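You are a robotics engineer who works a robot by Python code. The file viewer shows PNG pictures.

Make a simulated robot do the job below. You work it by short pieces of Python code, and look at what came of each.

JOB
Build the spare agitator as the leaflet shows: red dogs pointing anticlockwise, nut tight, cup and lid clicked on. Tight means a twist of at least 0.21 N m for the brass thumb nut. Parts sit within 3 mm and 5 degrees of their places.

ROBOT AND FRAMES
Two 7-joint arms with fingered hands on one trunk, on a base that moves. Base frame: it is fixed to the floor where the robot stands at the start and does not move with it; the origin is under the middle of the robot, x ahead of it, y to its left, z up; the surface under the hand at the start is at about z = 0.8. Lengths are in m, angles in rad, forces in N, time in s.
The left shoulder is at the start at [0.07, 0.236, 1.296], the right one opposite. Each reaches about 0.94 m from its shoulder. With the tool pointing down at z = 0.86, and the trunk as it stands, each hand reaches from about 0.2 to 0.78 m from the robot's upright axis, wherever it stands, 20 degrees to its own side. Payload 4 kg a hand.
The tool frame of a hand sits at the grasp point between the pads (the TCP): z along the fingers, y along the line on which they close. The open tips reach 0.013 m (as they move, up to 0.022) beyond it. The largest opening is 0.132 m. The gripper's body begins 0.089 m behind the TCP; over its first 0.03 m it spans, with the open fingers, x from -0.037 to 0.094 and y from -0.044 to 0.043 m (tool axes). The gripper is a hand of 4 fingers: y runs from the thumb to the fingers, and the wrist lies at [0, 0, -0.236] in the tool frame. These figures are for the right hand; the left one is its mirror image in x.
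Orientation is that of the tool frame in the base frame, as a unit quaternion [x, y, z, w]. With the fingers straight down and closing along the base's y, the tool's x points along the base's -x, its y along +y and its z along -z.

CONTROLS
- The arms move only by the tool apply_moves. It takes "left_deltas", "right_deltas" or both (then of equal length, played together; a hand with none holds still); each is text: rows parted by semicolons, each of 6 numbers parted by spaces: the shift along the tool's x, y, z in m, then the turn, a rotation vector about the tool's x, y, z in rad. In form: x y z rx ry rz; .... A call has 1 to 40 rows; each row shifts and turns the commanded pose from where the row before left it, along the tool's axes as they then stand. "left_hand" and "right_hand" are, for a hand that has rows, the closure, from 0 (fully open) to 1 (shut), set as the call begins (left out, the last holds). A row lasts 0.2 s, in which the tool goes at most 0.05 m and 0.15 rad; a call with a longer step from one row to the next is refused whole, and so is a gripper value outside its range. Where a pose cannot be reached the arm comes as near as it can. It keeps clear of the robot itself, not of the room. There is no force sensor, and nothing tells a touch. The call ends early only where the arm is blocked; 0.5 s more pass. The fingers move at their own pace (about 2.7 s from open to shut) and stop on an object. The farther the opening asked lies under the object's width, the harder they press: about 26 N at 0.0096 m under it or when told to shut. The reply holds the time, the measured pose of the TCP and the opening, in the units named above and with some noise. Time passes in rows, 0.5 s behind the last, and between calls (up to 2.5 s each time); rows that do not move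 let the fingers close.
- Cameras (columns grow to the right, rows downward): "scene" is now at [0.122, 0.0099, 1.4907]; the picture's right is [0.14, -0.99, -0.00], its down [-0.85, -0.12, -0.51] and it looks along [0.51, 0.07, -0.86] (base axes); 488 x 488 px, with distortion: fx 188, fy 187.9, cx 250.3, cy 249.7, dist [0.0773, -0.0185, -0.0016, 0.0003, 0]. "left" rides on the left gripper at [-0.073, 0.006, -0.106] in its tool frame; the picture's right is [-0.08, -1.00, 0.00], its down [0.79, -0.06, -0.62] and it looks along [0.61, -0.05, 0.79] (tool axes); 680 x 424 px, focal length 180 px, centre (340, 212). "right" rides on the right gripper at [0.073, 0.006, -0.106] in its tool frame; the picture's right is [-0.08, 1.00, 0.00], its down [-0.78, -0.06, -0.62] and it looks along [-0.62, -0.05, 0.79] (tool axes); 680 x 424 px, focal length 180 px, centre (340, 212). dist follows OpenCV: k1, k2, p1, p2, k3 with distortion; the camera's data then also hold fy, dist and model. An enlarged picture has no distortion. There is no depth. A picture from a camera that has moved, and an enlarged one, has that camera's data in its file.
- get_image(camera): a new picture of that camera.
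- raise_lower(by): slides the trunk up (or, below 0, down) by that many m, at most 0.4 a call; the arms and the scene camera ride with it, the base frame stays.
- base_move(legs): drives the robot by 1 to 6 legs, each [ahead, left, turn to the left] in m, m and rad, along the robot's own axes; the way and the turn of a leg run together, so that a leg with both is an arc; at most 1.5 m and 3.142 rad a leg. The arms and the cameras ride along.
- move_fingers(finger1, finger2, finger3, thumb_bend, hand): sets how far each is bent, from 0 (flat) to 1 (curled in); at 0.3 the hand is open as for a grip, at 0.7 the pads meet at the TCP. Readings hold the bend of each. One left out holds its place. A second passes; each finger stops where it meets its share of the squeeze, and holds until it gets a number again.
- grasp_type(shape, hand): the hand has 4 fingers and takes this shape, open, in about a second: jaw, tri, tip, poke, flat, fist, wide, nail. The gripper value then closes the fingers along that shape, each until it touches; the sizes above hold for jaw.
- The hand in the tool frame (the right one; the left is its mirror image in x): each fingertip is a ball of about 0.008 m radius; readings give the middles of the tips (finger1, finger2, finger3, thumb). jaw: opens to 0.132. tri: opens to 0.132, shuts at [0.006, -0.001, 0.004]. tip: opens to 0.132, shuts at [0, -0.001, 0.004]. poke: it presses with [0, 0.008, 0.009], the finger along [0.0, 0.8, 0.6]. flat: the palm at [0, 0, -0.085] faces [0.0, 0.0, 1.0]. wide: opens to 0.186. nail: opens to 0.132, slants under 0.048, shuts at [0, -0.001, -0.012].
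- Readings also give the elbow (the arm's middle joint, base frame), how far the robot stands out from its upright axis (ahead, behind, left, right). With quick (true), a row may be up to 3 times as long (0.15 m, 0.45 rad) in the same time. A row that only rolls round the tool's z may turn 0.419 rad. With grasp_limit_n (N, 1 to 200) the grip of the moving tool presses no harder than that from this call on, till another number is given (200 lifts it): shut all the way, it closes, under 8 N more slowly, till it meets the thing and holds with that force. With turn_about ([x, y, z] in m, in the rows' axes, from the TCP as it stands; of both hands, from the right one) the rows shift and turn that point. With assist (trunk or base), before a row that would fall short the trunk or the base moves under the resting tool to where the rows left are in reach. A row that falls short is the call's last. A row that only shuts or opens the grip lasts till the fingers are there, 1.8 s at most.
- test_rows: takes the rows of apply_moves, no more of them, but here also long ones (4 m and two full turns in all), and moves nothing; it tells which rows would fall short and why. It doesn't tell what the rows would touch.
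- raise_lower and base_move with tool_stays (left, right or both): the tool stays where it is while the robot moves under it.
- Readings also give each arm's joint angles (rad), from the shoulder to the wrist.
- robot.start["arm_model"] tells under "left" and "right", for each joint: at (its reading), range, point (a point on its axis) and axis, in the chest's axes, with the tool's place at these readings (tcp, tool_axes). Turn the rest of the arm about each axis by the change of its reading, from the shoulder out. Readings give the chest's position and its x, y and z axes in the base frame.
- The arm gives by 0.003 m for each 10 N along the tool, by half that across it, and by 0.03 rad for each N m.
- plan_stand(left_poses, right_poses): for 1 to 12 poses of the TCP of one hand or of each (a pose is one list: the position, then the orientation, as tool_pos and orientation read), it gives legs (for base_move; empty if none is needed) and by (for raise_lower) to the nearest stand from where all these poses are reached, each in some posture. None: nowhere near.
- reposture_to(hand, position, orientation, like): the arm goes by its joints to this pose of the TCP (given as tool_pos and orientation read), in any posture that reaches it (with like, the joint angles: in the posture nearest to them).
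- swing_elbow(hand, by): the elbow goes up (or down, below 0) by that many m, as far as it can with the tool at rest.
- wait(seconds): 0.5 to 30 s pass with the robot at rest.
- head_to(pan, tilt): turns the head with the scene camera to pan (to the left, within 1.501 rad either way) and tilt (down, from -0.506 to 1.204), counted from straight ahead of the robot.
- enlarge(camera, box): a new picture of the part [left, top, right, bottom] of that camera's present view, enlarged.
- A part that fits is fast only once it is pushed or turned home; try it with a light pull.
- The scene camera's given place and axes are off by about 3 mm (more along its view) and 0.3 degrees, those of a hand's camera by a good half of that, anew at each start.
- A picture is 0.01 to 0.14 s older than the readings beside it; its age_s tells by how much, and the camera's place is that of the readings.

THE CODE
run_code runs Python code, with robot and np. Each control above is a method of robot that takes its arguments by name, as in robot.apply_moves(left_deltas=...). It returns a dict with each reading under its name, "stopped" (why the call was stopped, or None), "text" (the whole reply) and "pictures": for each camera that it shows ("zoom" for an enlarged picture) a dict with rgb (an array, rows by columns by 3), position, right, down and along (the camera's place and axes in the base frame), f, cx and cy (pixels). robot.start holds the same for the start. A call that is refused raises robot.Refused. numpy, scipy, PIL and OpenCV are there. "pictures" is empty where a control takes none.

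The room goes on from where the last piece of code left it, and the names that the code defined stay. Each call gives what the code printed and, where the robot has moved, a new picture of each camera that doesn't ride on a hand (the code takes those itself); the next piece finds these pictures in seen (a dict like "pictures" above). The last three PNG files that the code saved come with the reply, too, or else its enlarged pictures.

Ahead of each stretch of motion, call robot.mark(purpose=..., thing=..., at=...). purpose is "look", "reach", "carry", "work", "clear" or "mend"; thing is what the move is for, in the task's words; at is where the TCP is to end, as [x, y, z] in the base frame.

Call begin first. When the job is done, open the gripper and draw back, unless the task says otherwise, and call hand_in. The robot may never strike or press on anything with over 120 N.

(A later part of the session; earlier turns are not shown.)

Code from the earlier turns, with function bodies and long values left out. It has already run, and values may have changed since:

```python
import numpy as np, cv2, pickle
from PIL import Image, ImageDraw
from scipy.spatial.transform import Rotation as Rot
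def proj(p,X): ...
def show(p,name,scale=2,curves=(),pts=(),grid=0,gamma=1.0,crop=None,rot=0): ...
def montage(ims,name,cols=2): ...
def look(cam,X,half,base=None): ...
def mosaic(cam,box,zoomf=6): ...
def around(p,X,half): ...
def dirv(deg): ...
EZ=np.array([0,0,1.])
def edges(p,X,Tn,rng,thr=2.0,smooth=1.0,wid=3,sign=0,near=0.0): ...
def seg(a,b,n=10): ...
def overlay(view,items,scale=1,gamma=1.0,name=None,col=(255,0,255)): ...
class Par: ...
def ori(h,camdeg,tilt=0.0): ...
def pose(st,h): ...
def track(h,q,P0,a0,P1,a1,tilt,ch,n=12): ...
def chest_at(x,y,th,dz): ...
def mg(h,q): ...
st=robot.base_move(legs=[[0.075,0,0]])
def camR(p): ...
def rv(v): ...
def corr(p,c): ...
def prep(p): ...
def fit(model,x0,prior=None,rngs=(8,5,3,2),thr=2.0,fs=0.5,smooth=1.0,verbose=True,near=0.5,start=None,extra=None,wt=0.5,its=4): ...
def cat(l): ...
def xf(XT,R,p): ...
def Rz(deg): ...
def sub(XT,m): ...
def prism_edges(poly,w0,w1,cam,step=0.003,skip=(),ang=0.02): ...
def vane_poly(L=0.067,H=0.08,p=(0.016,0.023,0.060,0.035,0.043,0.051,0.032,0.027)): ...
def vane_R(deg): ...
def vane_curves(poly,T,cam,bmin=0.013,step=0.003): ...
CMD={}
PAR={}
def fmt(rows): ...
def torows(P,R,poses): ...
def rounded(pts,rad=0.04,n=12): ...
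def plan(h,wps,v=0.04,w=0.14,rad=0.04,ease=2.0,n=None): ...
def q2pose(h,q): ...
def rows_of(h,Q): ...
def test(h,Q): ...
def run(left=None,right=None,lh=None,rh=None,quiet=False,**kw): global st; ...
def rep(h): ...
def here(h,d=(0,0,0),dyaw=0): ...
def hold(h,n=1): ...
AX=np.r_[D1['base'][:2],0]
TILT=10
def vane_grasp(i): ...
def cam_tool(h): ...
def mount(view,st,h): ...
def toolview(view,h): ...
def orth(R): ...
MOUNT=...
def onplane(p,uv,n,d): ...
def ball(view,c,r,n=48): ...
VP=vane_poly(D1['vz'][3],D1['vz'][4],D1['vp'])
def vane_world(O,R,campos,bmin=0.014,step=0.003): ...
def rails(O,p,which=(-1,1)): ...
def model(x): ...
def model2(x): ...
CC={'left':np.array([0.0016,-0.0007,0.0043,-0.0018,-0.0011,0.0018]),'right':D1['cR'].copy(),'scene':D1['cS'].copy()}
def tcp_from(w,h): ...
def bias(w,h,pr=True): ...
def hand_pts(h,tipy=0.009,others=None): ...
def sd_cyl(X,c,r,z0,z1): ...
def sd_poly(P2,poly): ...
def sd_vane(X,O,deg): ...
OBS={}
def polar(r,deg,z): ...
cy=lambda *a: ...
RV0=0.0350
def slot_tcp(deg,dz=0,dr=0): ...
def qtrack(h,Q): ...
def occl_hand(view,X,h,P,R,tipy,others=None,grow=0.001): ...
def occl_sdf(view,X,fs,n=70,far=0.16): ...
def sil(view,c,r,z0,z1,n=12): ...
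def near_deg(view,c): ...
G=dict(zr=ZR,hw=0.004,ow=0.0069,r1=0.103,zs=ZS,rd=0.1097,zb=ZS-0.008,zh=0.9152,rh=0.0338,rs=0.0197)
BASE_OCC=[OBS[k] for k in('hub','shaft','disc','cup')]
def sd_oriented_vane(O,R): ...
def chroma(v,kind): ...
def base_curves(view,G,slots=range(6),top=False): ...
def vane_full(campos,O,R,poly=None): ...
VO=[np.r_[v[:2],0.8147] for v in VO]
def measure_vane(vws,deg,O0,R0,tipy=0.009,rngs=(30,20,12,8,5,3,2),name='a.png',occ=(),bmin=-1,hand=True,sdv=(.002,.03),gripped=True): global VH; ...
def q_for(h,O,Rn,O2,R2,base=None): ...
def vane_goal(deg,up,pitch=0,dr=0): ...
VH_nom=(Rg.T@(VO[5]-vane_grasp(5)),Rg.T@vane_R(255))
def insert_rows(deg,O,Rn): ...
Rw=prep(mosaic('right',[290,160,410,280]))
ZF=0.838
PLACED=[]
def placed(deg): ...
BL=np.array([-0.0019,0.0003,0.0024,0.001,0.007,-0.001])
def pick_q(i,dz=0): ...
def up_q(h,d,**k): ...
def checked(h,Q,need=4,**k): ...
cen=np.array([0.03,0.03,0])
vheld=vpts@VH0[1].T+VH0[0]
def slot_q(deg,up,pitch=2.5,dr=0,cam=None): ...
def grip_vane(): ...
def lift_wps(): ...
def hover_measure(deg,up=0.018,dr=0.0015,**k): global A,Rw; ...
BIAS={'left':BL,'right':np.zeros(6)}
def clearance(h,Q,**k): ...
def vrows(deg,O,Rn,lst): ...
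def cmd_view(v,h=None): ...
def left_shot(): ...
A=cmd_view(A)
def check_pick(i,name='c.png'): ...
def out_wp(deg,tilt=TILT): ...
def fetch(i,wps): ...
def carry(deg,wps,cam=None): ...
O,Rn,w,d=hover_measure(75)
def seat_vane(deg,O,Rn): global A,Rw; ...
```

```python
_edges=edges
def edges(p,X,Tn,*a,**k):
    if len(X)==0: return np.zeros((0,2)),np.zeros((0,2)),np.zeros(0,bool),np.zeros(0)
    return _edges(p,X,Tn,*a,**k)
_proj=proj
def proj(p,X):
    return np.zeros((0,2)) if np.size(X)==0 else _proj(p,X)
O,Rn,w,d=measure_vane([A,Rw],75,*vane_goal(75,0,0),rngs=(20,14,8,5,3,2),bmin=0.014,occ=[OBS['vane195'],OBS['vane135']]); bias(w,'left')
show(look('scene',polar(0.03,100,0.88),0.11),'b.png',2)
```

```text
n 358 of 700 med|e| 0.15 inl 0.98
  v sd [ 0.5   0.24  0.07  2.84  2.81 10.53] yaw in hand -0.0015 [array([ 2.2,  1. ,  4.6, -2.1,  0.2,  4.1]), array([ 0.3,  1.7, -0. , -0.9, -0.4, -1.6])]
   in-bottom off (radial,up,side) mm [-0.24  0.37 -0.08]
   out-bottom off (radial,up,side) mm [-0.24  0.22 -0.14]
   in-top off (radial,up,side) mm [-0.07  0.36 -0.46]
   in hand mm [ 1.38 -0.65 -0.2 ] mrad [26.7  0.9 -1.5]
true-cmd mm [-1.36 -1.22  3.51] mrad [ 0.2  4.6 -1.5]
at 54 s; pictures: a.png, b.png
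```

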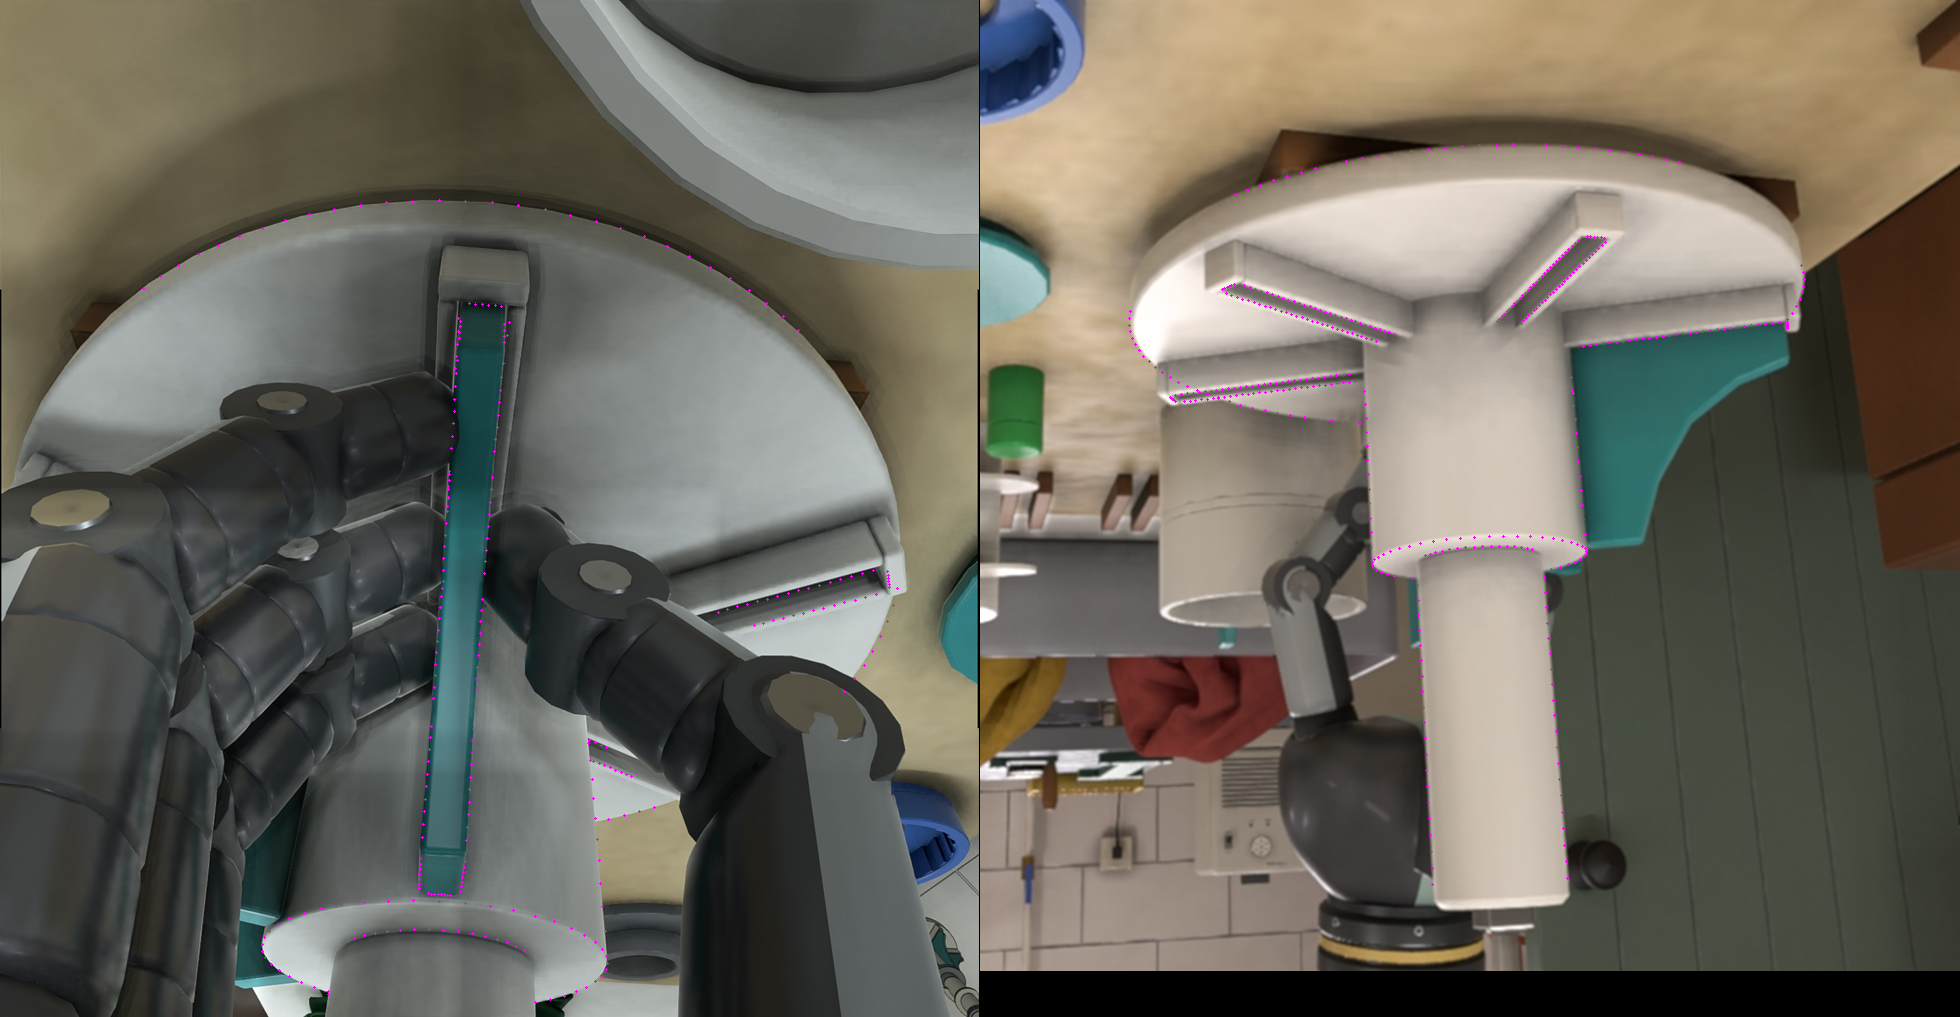

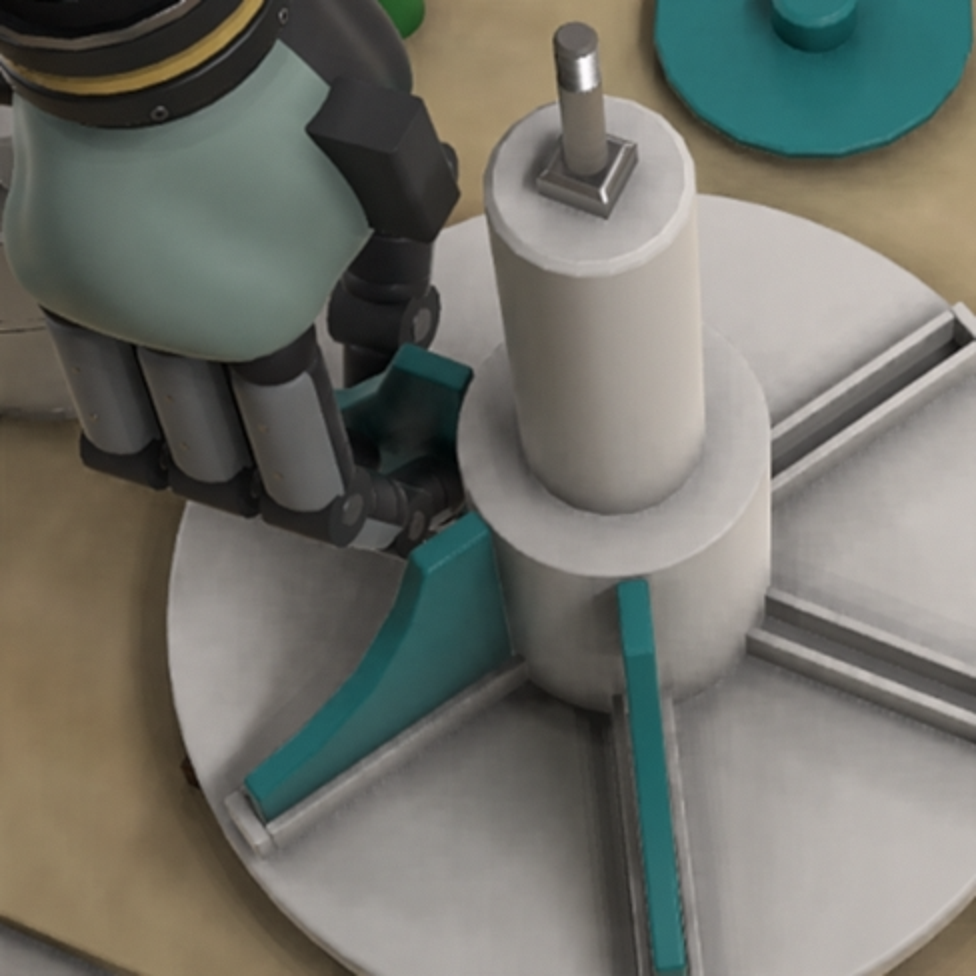

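```python
Rh=rv([0.04,0,0])@VH_nom[1]; VH0=(VH_nom[0]+VH_nom[1]@cen+np.array([0.0005,-0.0005,-0.0008])-Rh@cen,Rh)
BL[:]=[-0.0018,-0.0001,0.0024,0.001,0.0065,0.0]
placed(75)
fetch(2,[out_wp(75),[*polar(0.19,72,0.965),160,TILT]])
carry(15,[[*polar(0.17,55,0.97),80,TILT]])
st=robot.wait(seconds=0.5)
O,Rn,w,d=hover_measure(15); b=bias(w,'left')
```

```text
31
  clear: [(np.float64(7.5), 'vane75', 'row0', '[0, -22, 4]'), (np.float64(8.1), 'hub', 'row0', '[23, 21, 5]'), (np.float64(9.1), 'vane135', 'row0', '[23, 39, -16]'), (np.float64(9.2), 'rack1', 'row30', '[0, -39, -32]')]
left t 61.4 pos [0.5793 0.3945 0.8464] err mm [-2.  -1.3  1.1] mrad [-1.9  8.4  1.5] grip 0.0238 q [ 1.67  0.93 -2.17  1.71 -1.13 -0.16  2.08] chest z 1.2929
  n 87 of 116 med|e| 0.16 inl 0.97
  TCP off (along,up,side) mm [0.17 0.81 0.78]
true-cmd mm [-2.6  -0.06  3.21] mrad [1.5 9.  2.1]
left t 62.7 pos [0.5795 0.3942 0.8467] err mm [-1.8 -1.6  1.4] mrad [-0.6  6.9 -0.2] grip 0.0011 q [ 1.67  0.93 -2.17  1.72 -1.13 -0.16  2.08] chest z 1.2929
[[-0.0225, 0.0097, 0.0054], [-0.0004, 0.0087, 0.0065], [0.0229, 0.0079, 0.006], [0.0009, -0.0122, 0.004]]
37
  clear: [(np.float64(2.4), 'hub', 'row36', 'held'), (np.float64(13.0), 'rack1', 'row0', '[0, -40, -39]'), (np.float64(15.3), 'vane75', 'row36', '[23, 31, -15]'), (np.float64(16.4), 'shaft', 'row36', 'held')]
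left t 70.7 pos [0.5464 0.0985 0.8889] err mm [-2.2 -2.3  1.6] mrad [0.4 5.3 2.8] grip 0.0018 q [ 1.79  0.3  -2.22  1.68 -1.    0.36 -1.53] chest z 1.2948
  n 412 of 850 med|e| 0.15 inl 0.99
  v sd [0.07 0.08 0.09 2.62 3.32 3.57] yaw in hand -0.0006 [array([ 3.4, -0.5,  4.4, -1.9,  0.2,  4.7]), array([ 0.4,  1.8, -0.2, -0.9, -0.5, -1.5])]
   in-bottom off (radial,up,side) mm [ 2.89 20.18  0.77]
   out-bottom off (radial,up,side) mm [ 2.85 17.83  1.03]
   in-top off (radial,up,side) mm [ 5.55 20.12  2.05]
   in hand mm [-0.68  0.09 -0.57] mrad [20.  -8.6 -0.7]
true-cmd mm [-1.32 -2.03  2.37] mrad [-1.9  5.7 -0.8]
at 71 s; pictures: scene, c.png, a.png
```

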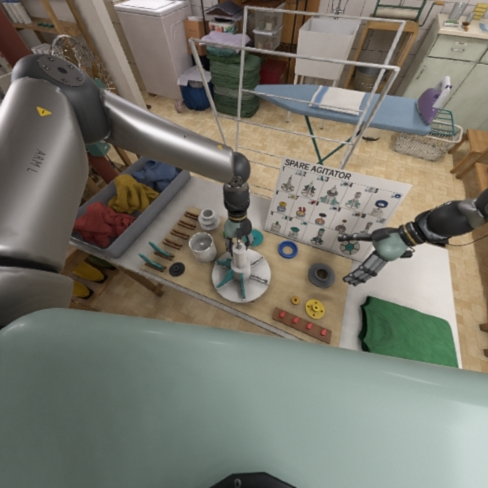

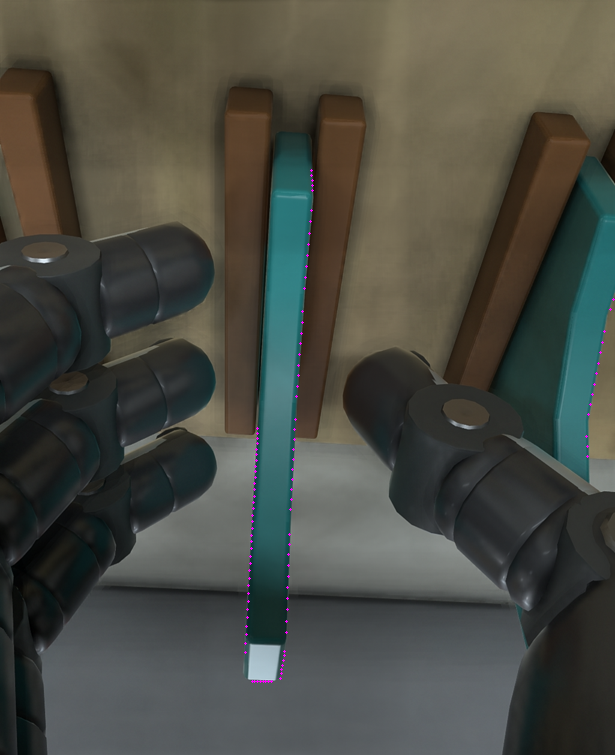

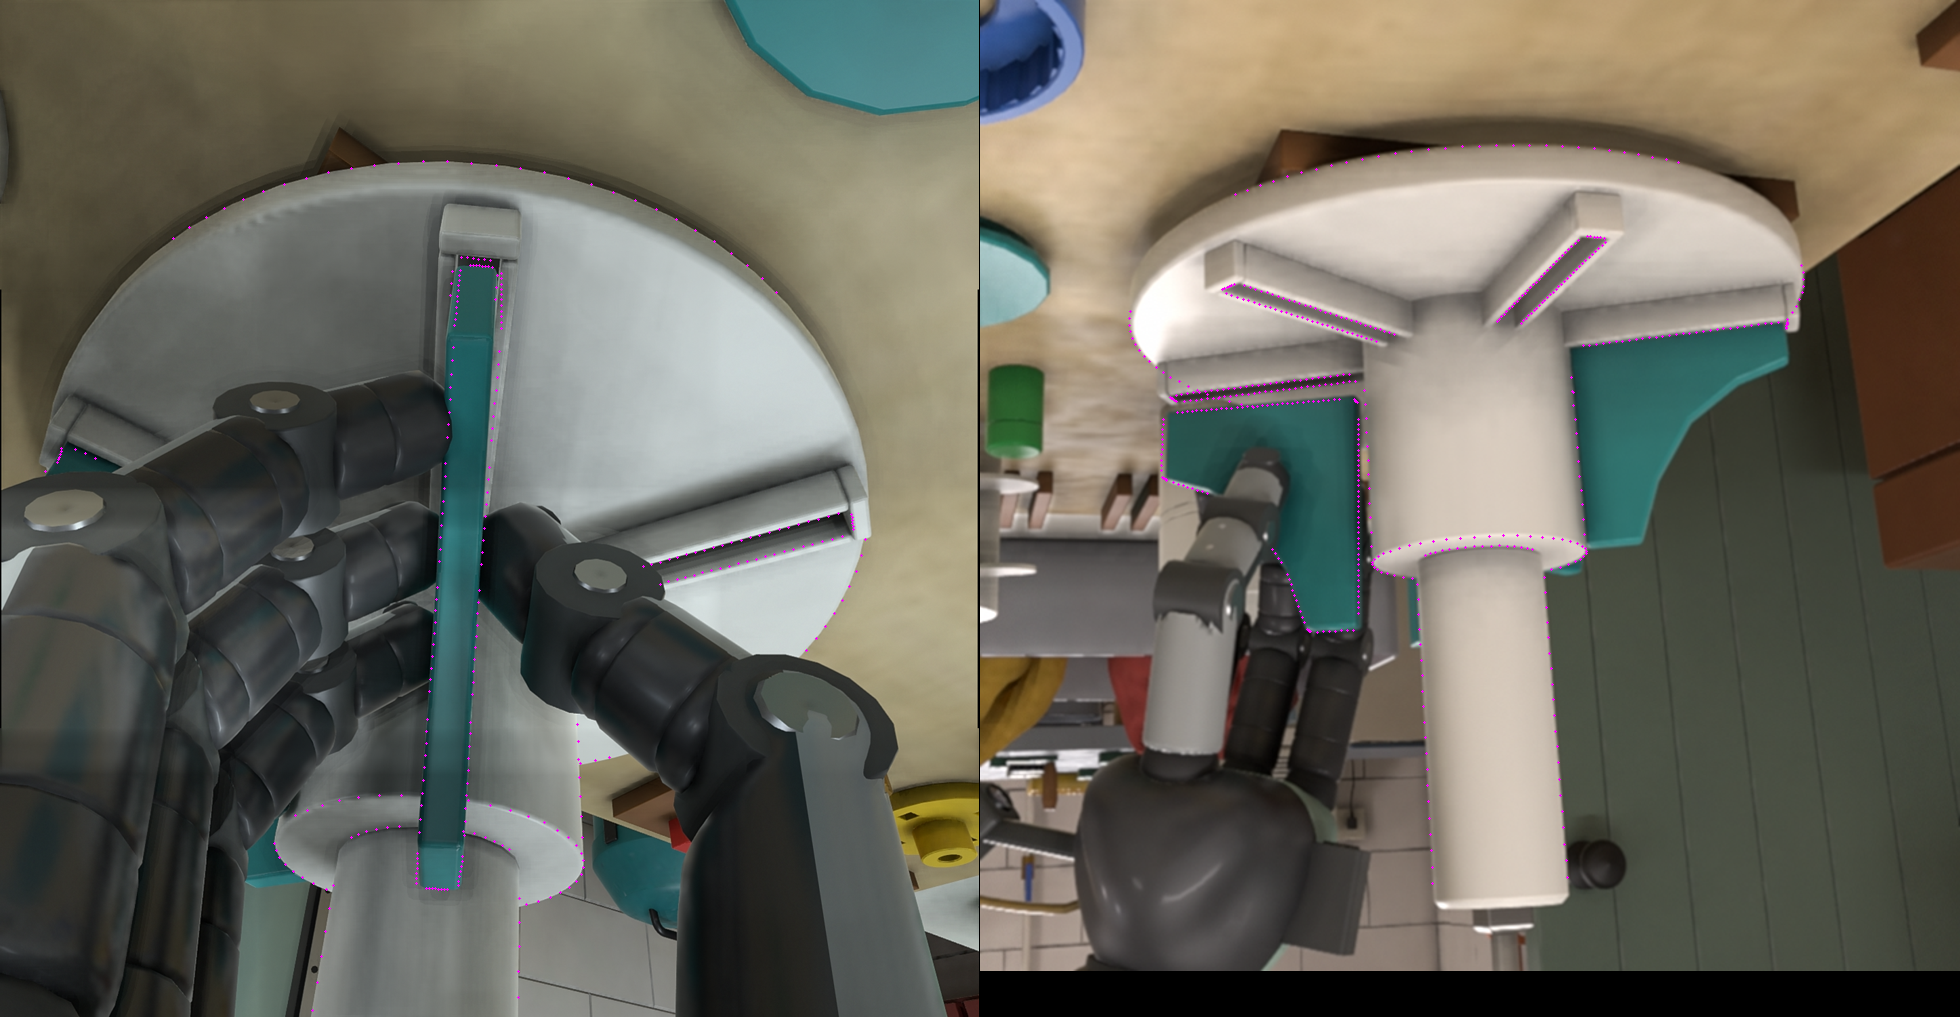

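```python
def zoom_end(deg,O,Rn,w,name='a.png'):
    c=O+Rn@[0.06,0.005,0]; q=around(w,c,0.02)
    VX=xf(vane_full(w['position'],O,Rn),Rn,O)
    ims=[overlay(q,[VX],2.4),overlay(q,[base_curves(w,G)],2.4,col=(255,255,0))]
    montage(ims,name)
zoom_end(15,O,Rn,w)
tv=chroma(A,'teal'); Image.fromarray(tv['_f'].clip(0,255).astype(np.uint8)).crop((500,300,900,1400)).save('b.png')
```

```text
at 71 s; pictures: a.png, b.png
```

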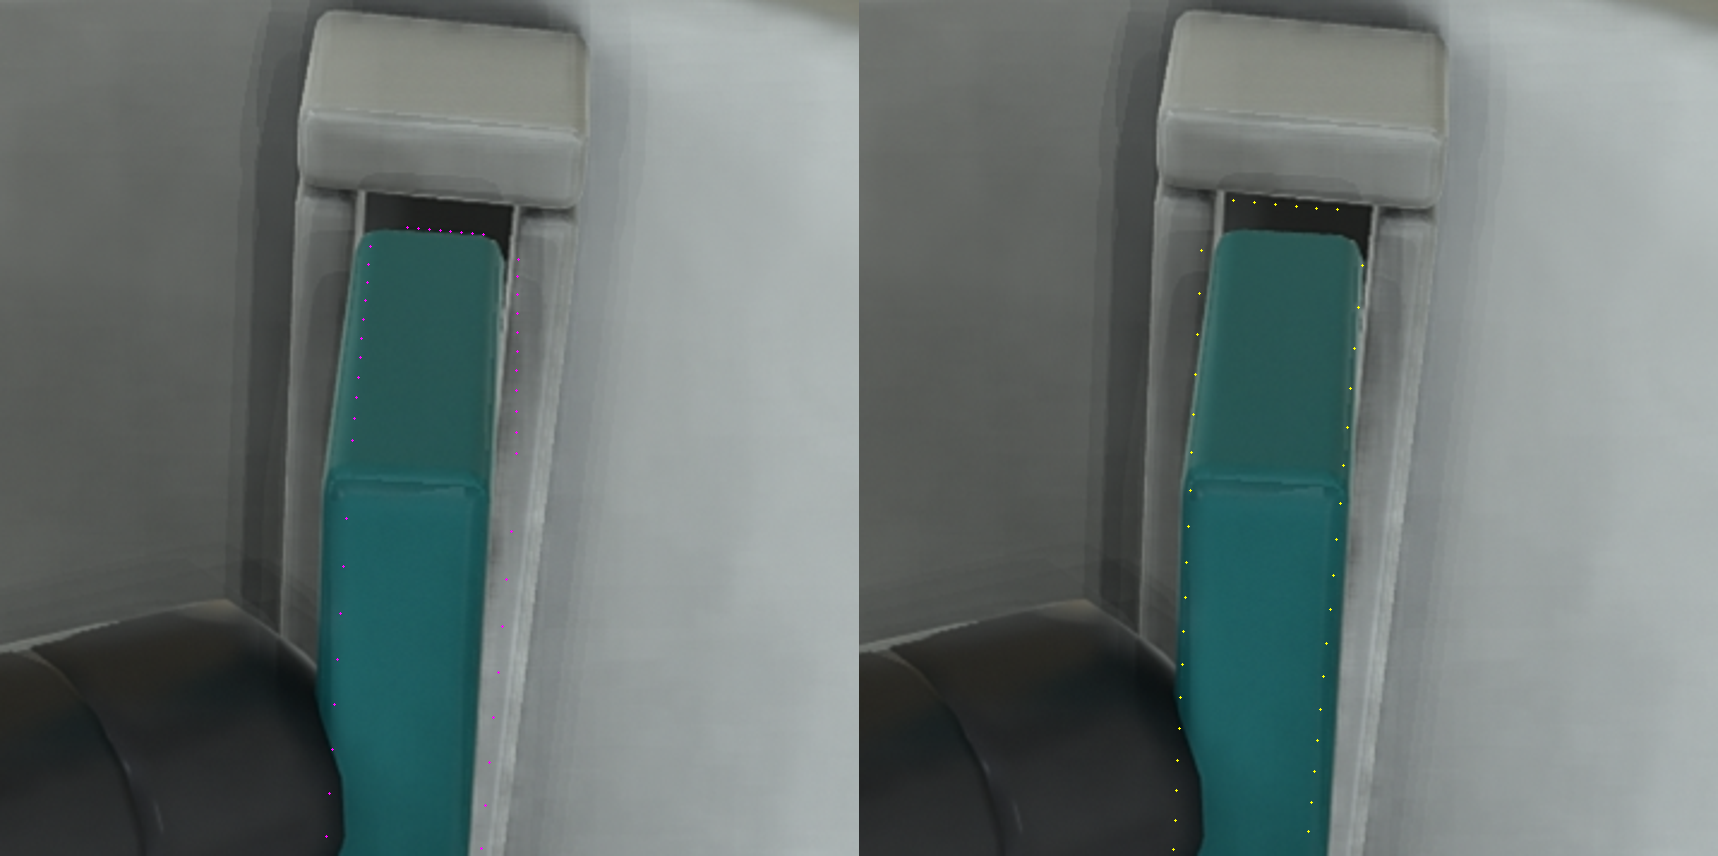

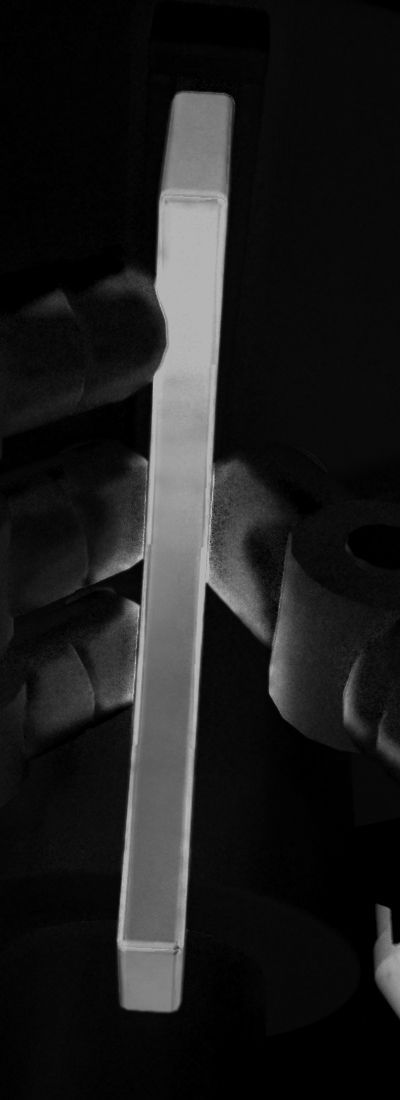

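```python
def cap_curves(deg,G,view):
    e=dirv(deg); t=np.cross(EZ,e); o=AX+EZ*G['zr']; l=[]
    for s in(-1,1):
        l.append(seg(o+e*.06+t*s*G['ow'],o+e*.102+t*s*G['ow'],24))
        l.append(seg(o+e*.1072+t*s*G['ow']-EZ*.002,o+e*.1072+t*s*G['ow']-EZ*.0105,6))
        l.append(seg(o+e*.0985+t*s*G['hw'],o+e*.1027+t*s*G['hw'],8))
    l.append(seg(o+e*G['r1']-t*.003,o+e*G['r1']+t*.003,8))
    return cat(l)
G['ow']=0.007
def fit_cam(v,deg,occ,tipy=0.009,hand=True,rngs=(24,16,10,6,4,3,2)):
    h=v['cam']; P,R=pose(st,'left'); w=corr(v,CC[h]); XT=base_curves(w,G); m=~occl_sdf(w,XT[0],BASE_OCC+list(occ))
    if hand: m&=~occl_hand(w,XT[0],'left',P,R,tipy)
    XT=sub(XT,m); teal=chroma(v,'teal')['_f'][...,0]>60; x=CC[h].copy()
    def keep(XT,x,r):
        tm=cv2.dilate(teal.astype(np.uint8),np.ones((2*r+1,2*r+1),np.uint8)); uv=proj(corr(v,x),XT[0]).astype(int); H,W=tm.shape
        return sub(XT,tm[uv[:,1].clip(0,H-1),uv[:,0].clip(0,W-1)]==0)
    X1=keep(XT,x,25 if h=='left' else 6)
    x=fit(lambda x:[(corr(v,x),X1)],CC[h],[.0015]*3+[.003]*3,rngs=rngs,smooth=1.2,verbose=False)
    if h=='left':
        C=cap_curves(deg,G,w); C=sub(C,~occl_hand(w,C[0],'left',P,R,tipy)); X1=keep(cat([XT,C]),x,4)
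        x=fit(lambda x:[(corr(v,x),X1)],CC[h],[.0015]*3+[.003]*3,rngs=(4,3,2),smooth=1.2,start=x,verbose=False)
    print('  cam',h,'n',fit.n,'of',len(X1[0]),'inl %.2f'%fit.inl,(x*1000).round(1))
    return corr(v,x),X1
def measure_vane(vws,deg,O0,R0,tipy=0.009,rngs=(30,20,12,8,5,3,2),name='a.png',occ=(),bmin=-1,hand=True,sdv=(.002,.04),gripped=True):
    P,R=pose(st,'left'); cams=[fit_cam(v,deg,occ,tipy,hand) for v in vws]; items=[]
    for (w,XT),v in zip(cams,vws):
        VX=vane_full(w['position'],O0,R0); Xw=xf(VX,R0,O0)[0]; mv=~occl_sdf(w,Xw,BASE_OCC+list(occ))&(VX[0][:,1]>bmin)
        if hand and v['cam']!='left': mv&=~occl_hand(w,Xw,'left',P,R,tipy,grow=0.001)
        if hand and v['cam']=='left':
            a,b_=VX[0][:,0],VX[0][:,1]; mv&=~((b_>0.02)&(((a>0.018)&(a<0.042))|((a>0.046)&(a<0.060)&((VX[0]@R0.T)@R[:,1]>(VX[0]*[1,1,0])@R0.T@R[:,1]))))
        items.append((chroma(w,'teal'),sub(VX,mv)))
    cen=np.array([0.03,0.03,0]); p,Rt=tcp_from(cams[0][0],'left')
    def vp_(x):
        Rn=R0@rv(x[3:]); return O0+R0@(cen+x[:3])-Rn@cen,Rn
    def model(x):
        O,Rn=vp_(x); return [(w,xf(VX,Rn,O)) for w,VX in items]
    extra=lambda x:np.array([vp_(x)[1][:,2]@Rt[:,0]/0.02*gripped])
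    x=fit(model,np.zeros(6),[sdv[0]]*3+[sdv[1],sdv[1],0.01],rngs=rngs,smooth=1.2,extra=extra,thr=4); m=model(x); O,Rn=vp_(x)
    print('  v sd',(fit.sd*1000).round(2),'yaw in hand',round(extra(x)[0]*0.02,4)); fit.n+=300
    Rs=vane_R(deg); Os=polar(RV0,deg,ZF)
    for nm,a in(('in-bottom',[0,0,0]),('out-bottom',[VP[1,0],0,0]),('in-top',[0,0.076,0])): print('  ',nm,'off (radial,up,side) mm',((O+Rn@a-Os-Rs@a)@Rs*1000).round(2))
    global VH; VH=(Rt.T@(O-p),Rt.T@Rn)
    print('   in hand mm',((VH[0]+VH[1]@cen-VH_nom[0]-VH_nom[1]@cen)*1000).round(2),'mrad',(Rot.from_matrix(VH[1]@VH_nom[1].T).as_rotvec()*1000).round(1))
    if name:
        ims=[overlay(cams[i][0],[cams[i][1],m[i][1]],min(650/v['rgb'].shape[1],800/v['rgb'].shape[0])) for i,v in enumerate(vws)]
        q=around(cams[0][0],O+Rn@[0.06,0.005,0],0.02); ims.append(overlay(q,[m[0][1],cams[0][1]],650/q['rgb'].shape[1])); montage(ims,name,3)
    return O,Rn,cams[0][0],x
O,Rn,w,d=measure_vane([A,Rw],15,*vane_goal(15,0.018,2.5,0.0015),occ=[OBS['vane%d'%a] for a in PLACED]); b=bias(w,'left')
```

```text
cam left n 103 of 221 inl 0.96 [ 3.  -0.1  4.1 -0.5  1.6  2.3]
  cam right n 210 of 342 inl 0.98 [ 0.6  2.  -0.2 -0.5 -1.2 -1.3]
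  n 101 of 212 med|e| 0.10 inl 1.00
  v sd [0.05 0.09 0.09 3.51 3.8  2.52] yaw in hand -0.0326
   in-bottom off (radial,up,side) mm [ 2.66 20.28  2.24]
   out-bottom off (radial,up,side) mm [ 2.57 17.62 -0.02]
   in-top off (radial,up,side) mm [ 5.67 20.22  2.48]
   in hand mm [-0.63 -0.1  -0.07] mrad [ 40.5  -1.8 -32.7]
true-cmd mm [-1.34 -1.78  2.82] mrad [-0.5  4.5  1.6]
at 71 s; pictures: a.png
```

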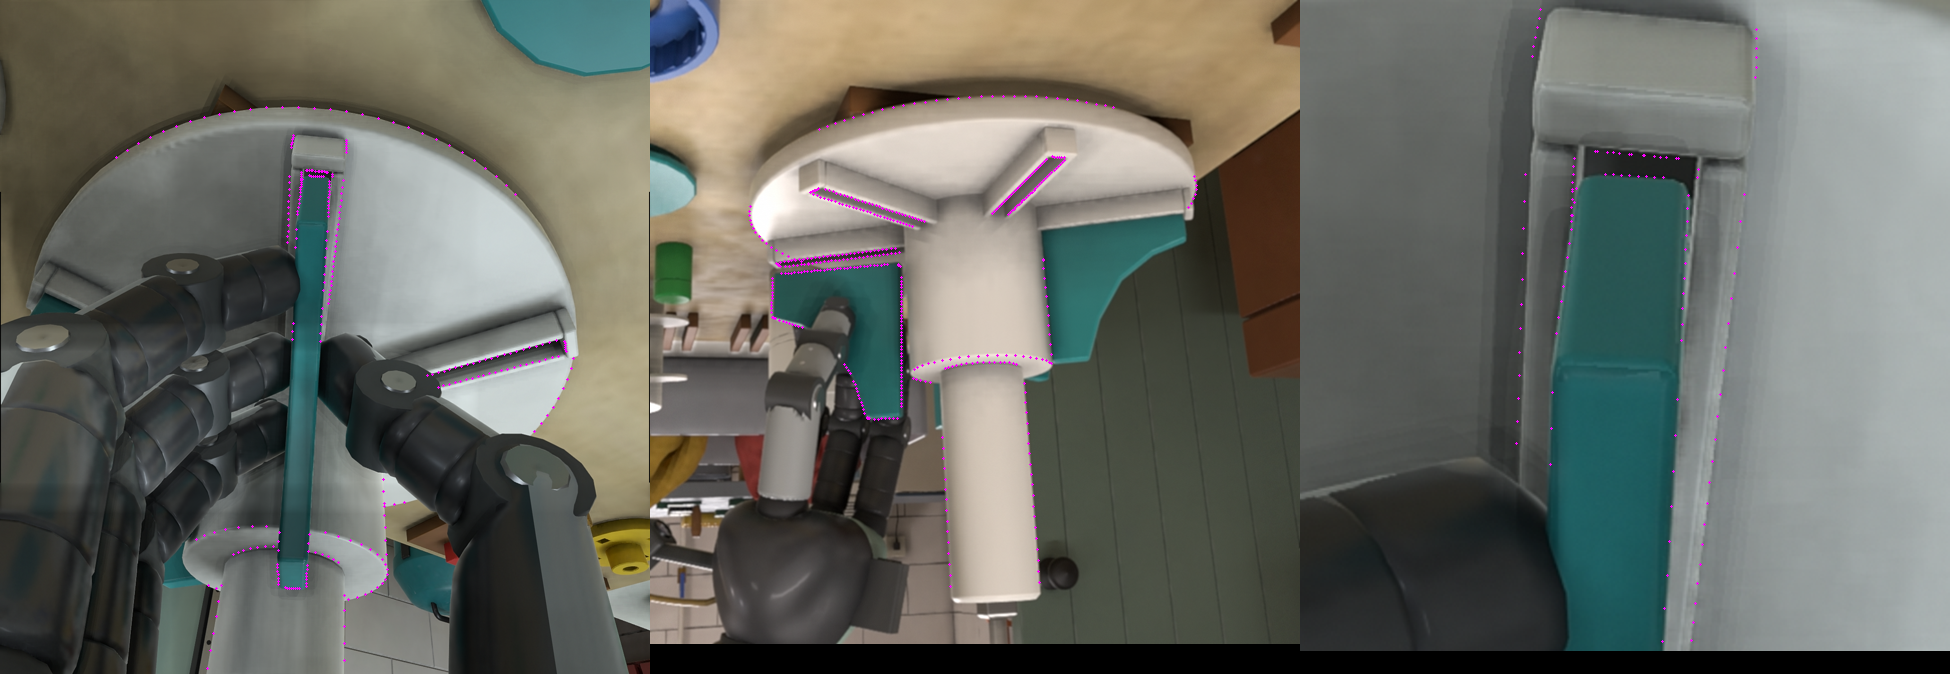

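```python
G['ow']=0.00685
print(seat_vane(15,O,Rn))
```

```text
left t 71.9 pos [0.5438 0.101  0.8859] err mm [-2.2 -0.4  1.9] mrad [6.4 0.8 2. ] grip 0.0018 q [ 1.79  0.29 -2.23  1.69 -0.99  0.36 -1.56] chest z 1.2948
  cam left n 94 of 230 inl 0.86 [ 2.9 -0.1  4.2 -2.1  0.4  3.2]
  cam right n 180 of 298 inl 0.97 [ 0.6  1.7 -0.  -1.3 -0.9 -1.5]
  n 97 of 211 med|e| 0.11 inl 0.99
  v sd [0.05 0.06 0.09 3.48 3.83 2.79] yaw in hand -0.0303
   in-bottom off (radial,up,side) mm [ 0.12 17.51 -0.35]
   out-bottom off (radial,up,side) mm [ 0.07 14.93 -0.08]
   in-top off (radial,up,side) mm [ 3.05 17.45 -0.2 ]
   in hand mm [-0.68 -0.01 -0.57] mrad [ 37.9  -8.7 -30.5]
true-cmd mm [-1.65 -1.69  2.9 ] mrad [-1.   6.2  0.3]
left t 73.0 pos [0.5434 0.0974 0.8785] err mm [-2.5 -3.8  1.5] mrad [-0.3  4.4 -1.2] grip 0.0018 q [ 1.78  0.3  -2.23  1.68 -0.98  0.35 -1.56] chest z 1.2948
  cam left n 84 of 206 inl 0.95 [ 3.1 -0.   3.9 -3.1  0.6  3.8]
  cam right n 167 of 271 inl 0.98 [ 0.7  1.4 -0.  -2.1 -1.3 -1.5]
  n 67 of 152 med|e| 0.09 inl 0.99
  v sd [0.11 0.1  0.12 4.98 5.53 4.79] yaw in hand -0.0299
   in-bottom off (radial,up,side) mm [ 0.86 10.91  0.26]
   out-bottom off (radial,up,side) mm [0.83 8.81 0.29]
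   in-top off (radial,up,side) mm [ 3.25 10.88  0.15]
   in hand mm [-1.11 -0.02 -0.95] mrad [ 38.6 -16.6 -30.2]
true-cmd mm [-1.49 -1.85  3.19] mrad [-1.9  6.9  0.1]
left t 73.9 pos [0.5413 0.0987 0.8709] err mm [-2.9 -2.3  4.3] mrad [-2.5  7.  -0.5] grip 0.0018 q [ 1.76  0.29 -2.24  1.69 -0.97  0.3  -1.55] chest z 1.2949
  cam left n 87 of 211 inl 0.93 [ 2.9  0.6  3.  -3.   1.   6. ]
  cam right n 163 of 271 inl 0.98 [ 0.3  1.4  0.2 -1.7 -0.7 -1.2]
  n 53 of 103 med|e| 0.11 inl 1.00
  v sd [0.13 0.07 0.12 4.88 5.2  3.24] yaw in hand -0.0267
   in-bottom off (radial,up,side) mm [-1.36  0.27 -0.11]
   out-bottom off (radial,up,side) mm [-1.36  0.11  0.18]
   in-top off (radial,up,side) mm [-1.18  0.27 -0.29]
   in hand mm [ 0.4  -0.09 -0.21] mrad [ 38.4 -14.2 -27. ]
true-cmd mm [-1.27 -1.74  4.26] mrad [-3.7  6.3 -1.1]
True
at 74 s; pictures: scene, a.png, b.png
```

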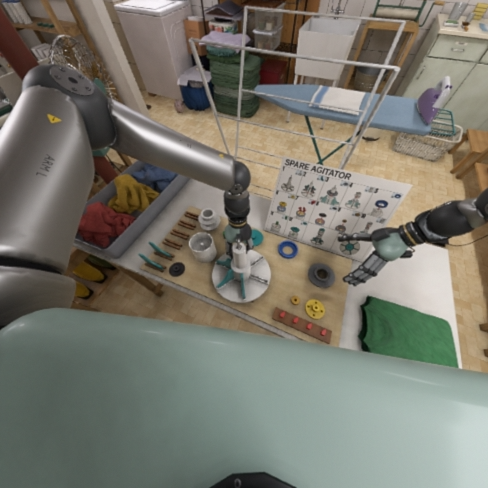

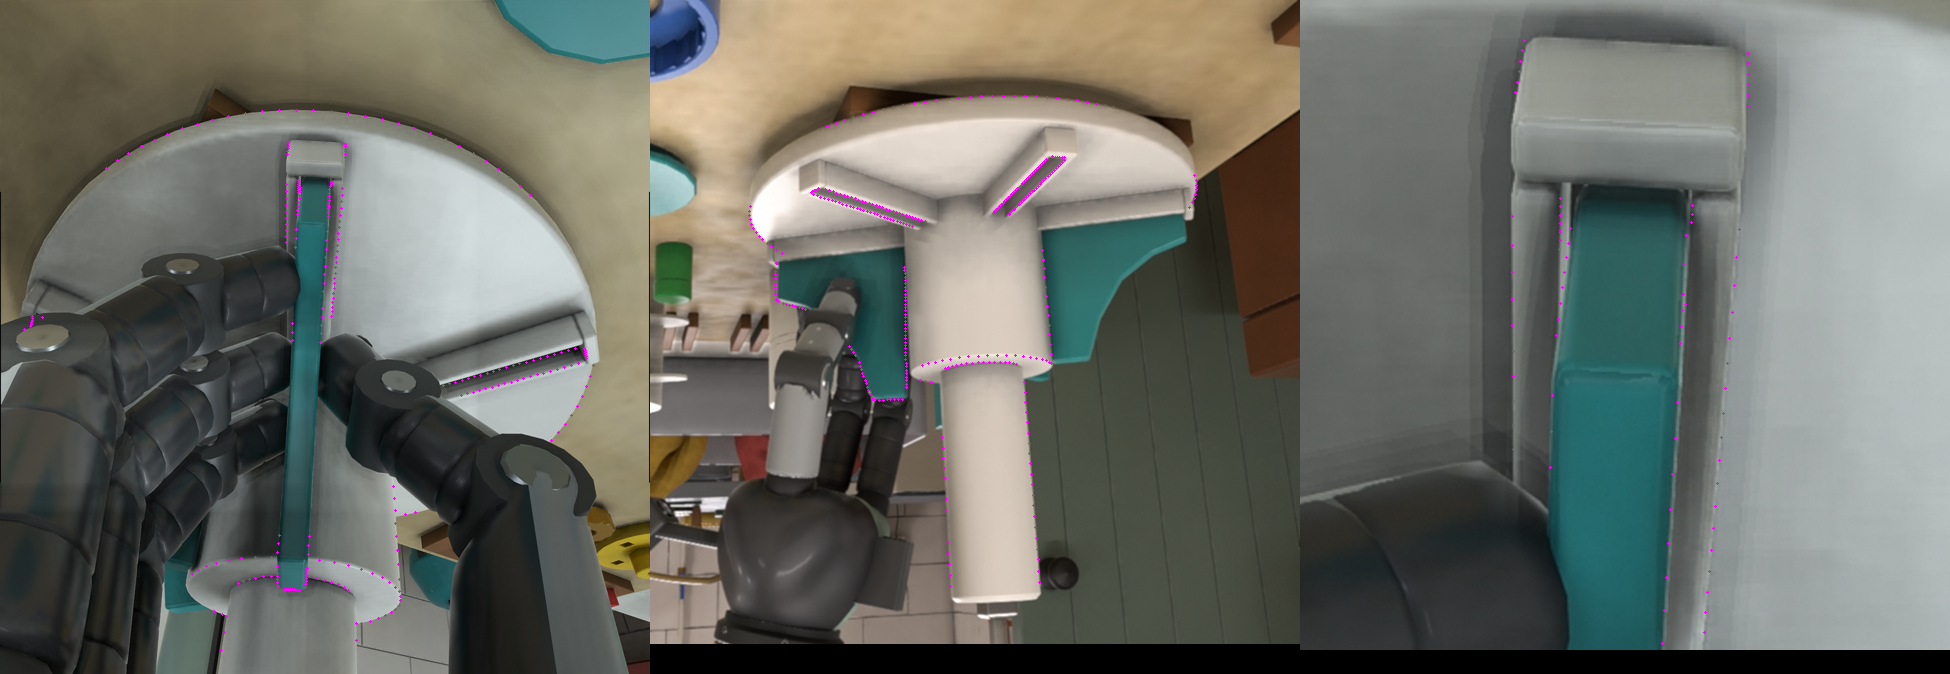

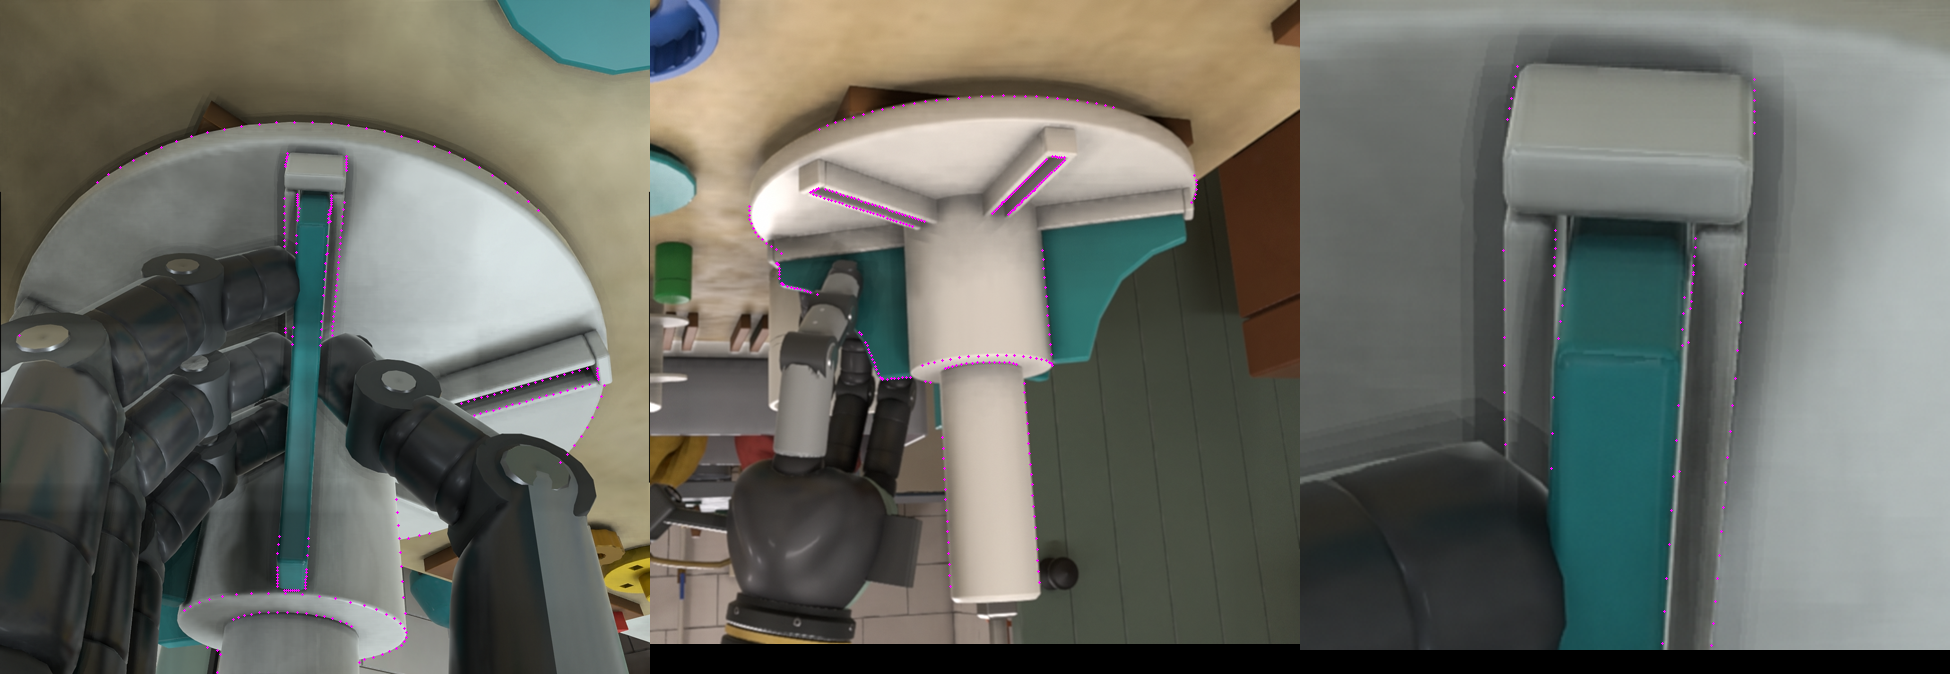

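```python
def spd(Q,h,w): return dict(quick=True) if w>0.149 else {}
def fetch(i,wps,w=0.14):
    Q=np.vstack([hold('left',2),plan('left',wps+[pick_q(i,0.115),pick_q(i)],v=0.038,rad=0.035,ease=2.5,w=w)]); print(len(Q))
    checked('left',Q,need=2.5,tipy=0.021,skip=('board',))
    robot.mark(purpose='reach',thing='next vane in the rack',at=list(vane_grasp(i)))
    run(left=Q,lh=0.81,**spd(Q,'left',w))
    off=check_pick(i); assert abs(off[2])<0.0017 and abs(off[0])<0.0025
    run(left=hold('left',1),lh=1.0,grasp_limit_n=15); print(st['left_fingertips'])
    assert 0.0003<st['left_grip_width']<0.008
    del OBS['rack%d'%i]
def carry(deg,wps,cam=None,w=0.14):
    Q=plan('left',lift_wps()+wps+[slot_q(deg,0.085,2.5,0.015,cam),slot_q(deg,0.018,2.5,0.0015,cam)],v=0.034,rad=0.04,ease=3,w=w); print(len(Q))
    checked('left',Q,need=1.5,held=vheld,skip=('board',))
    robot.mark(purpose='carry',thing='vane to its slot',at=list(slot_q(deg,0,0)[:3]))
    run(left=np.vstack([Q,Q[-1:]]),**spd(Q,'left',w))
placed(15)
fetch(1,[out_wp(15),[*polar(0.17,55,0.965),100,TILT]])
carry(-45,[[*polar(0.17,60,0.97),110,TILT],[*polar(0.12,10,0.97),10,TILT]],w=0.175)
O,Rn,w,d=hover_measure(-45); b=bias(w,'left')
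```

```text
38
  clear: [(np.float64(6.4), 'hub', 'row0', '[23, 21, 5]'), (np.float64(7.2), 'vane15', 'row0', '[0, -22, 4]'), (np.float64(7.5), 'vane75', 'row0', '[23, 39, -16]'), (np.float64(9.2), 'rack0', 'row37', '[0, -39, -32]')]
left t 82.9 pos [0.5261 0.4074 0.8477] err mm [-2.1 -2.7  2.4] mrad [-1.1  4.   1.1] grip 0.0245 q [ 1.67  1.08 -2.18  1.89 -1.15 -0.26  2.1 ] chest z 1.2963
  n 83 of 116 med|e| 0.31 inl 0.92
  TCP off (along,up,side) mm [-0.05  1.29  1.43]
true-cmd mm [-3.17  0.32  3.69] mrad [2.  7.4 6.5]
left t 84.5 pos [0.5263 0.4074 0.8479] err mm [-1.9 -2.7  2.6] mrad [0.1 2.5 1. ] grip 0.0033 q [ 1.67  1.08 -2.18  1.89 -1.15 -0.26  2.1 ] chest z 1.2962
[[-0.0228, 0.0087, 0.0049], [0.0004, 0.0103, 0.0056], [0.0229, 0.0106, 0.0046], [-0.0003, -0.0098, 0.0026]]
37
  clear: [(np.float64(2.4), 'hub', 'row36', 'held'), (np.float64(13.0), 'rack0', 'row0', '[0, -40, -39]'), (np.float64(15.3), 'vane15', 'row36', '[23, 31, -15]'), (np.float64(16.4), 'shaft', 'row36', 'held')]
left t 92.2 pos [0.5293 0.0311 0.8895] err mm [-1.8 -2.7  2.2] mrad [5.7 2.3 0.5] grip 0.0024 q [ 1.86 -0.06 -2.29  1.64 -1.    0.37 -2.3 ] chest z 1.2959
  cam left n 99 of 179 inl 0.96 [ 2.1 -0.5  2.8  0.1 -1.5  2.3]
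  cam right n 160 of 207 inl 0.99 [ 0.5  1.  -0.1 -2.2 -0.8 -0.4]
  n 102 of 180 med|e| 0.13 inl 0.98
  v sd [0.09 0.05 0.05 2.18 2.33 3.25] yaw in hand 0.0122
   in-bottom off (radial,up,side) mm [ 3.38 20.04 -0.52]
   out-bottom off (radial,up,side) mm [ 3.31 17.09  0.14]
   in-top off (radial,up,side) mm [ 6.73 19.95 -1.97]
   in hand mm [-0.44  0.66  0.85] mrad [57.3  2.  12.3]
true-cmd mm [-1.22 -1.29  3.27] mrad [-0.3  5.1 -0.7]
at 92 s; pictures: scene, c.png, a.png
```

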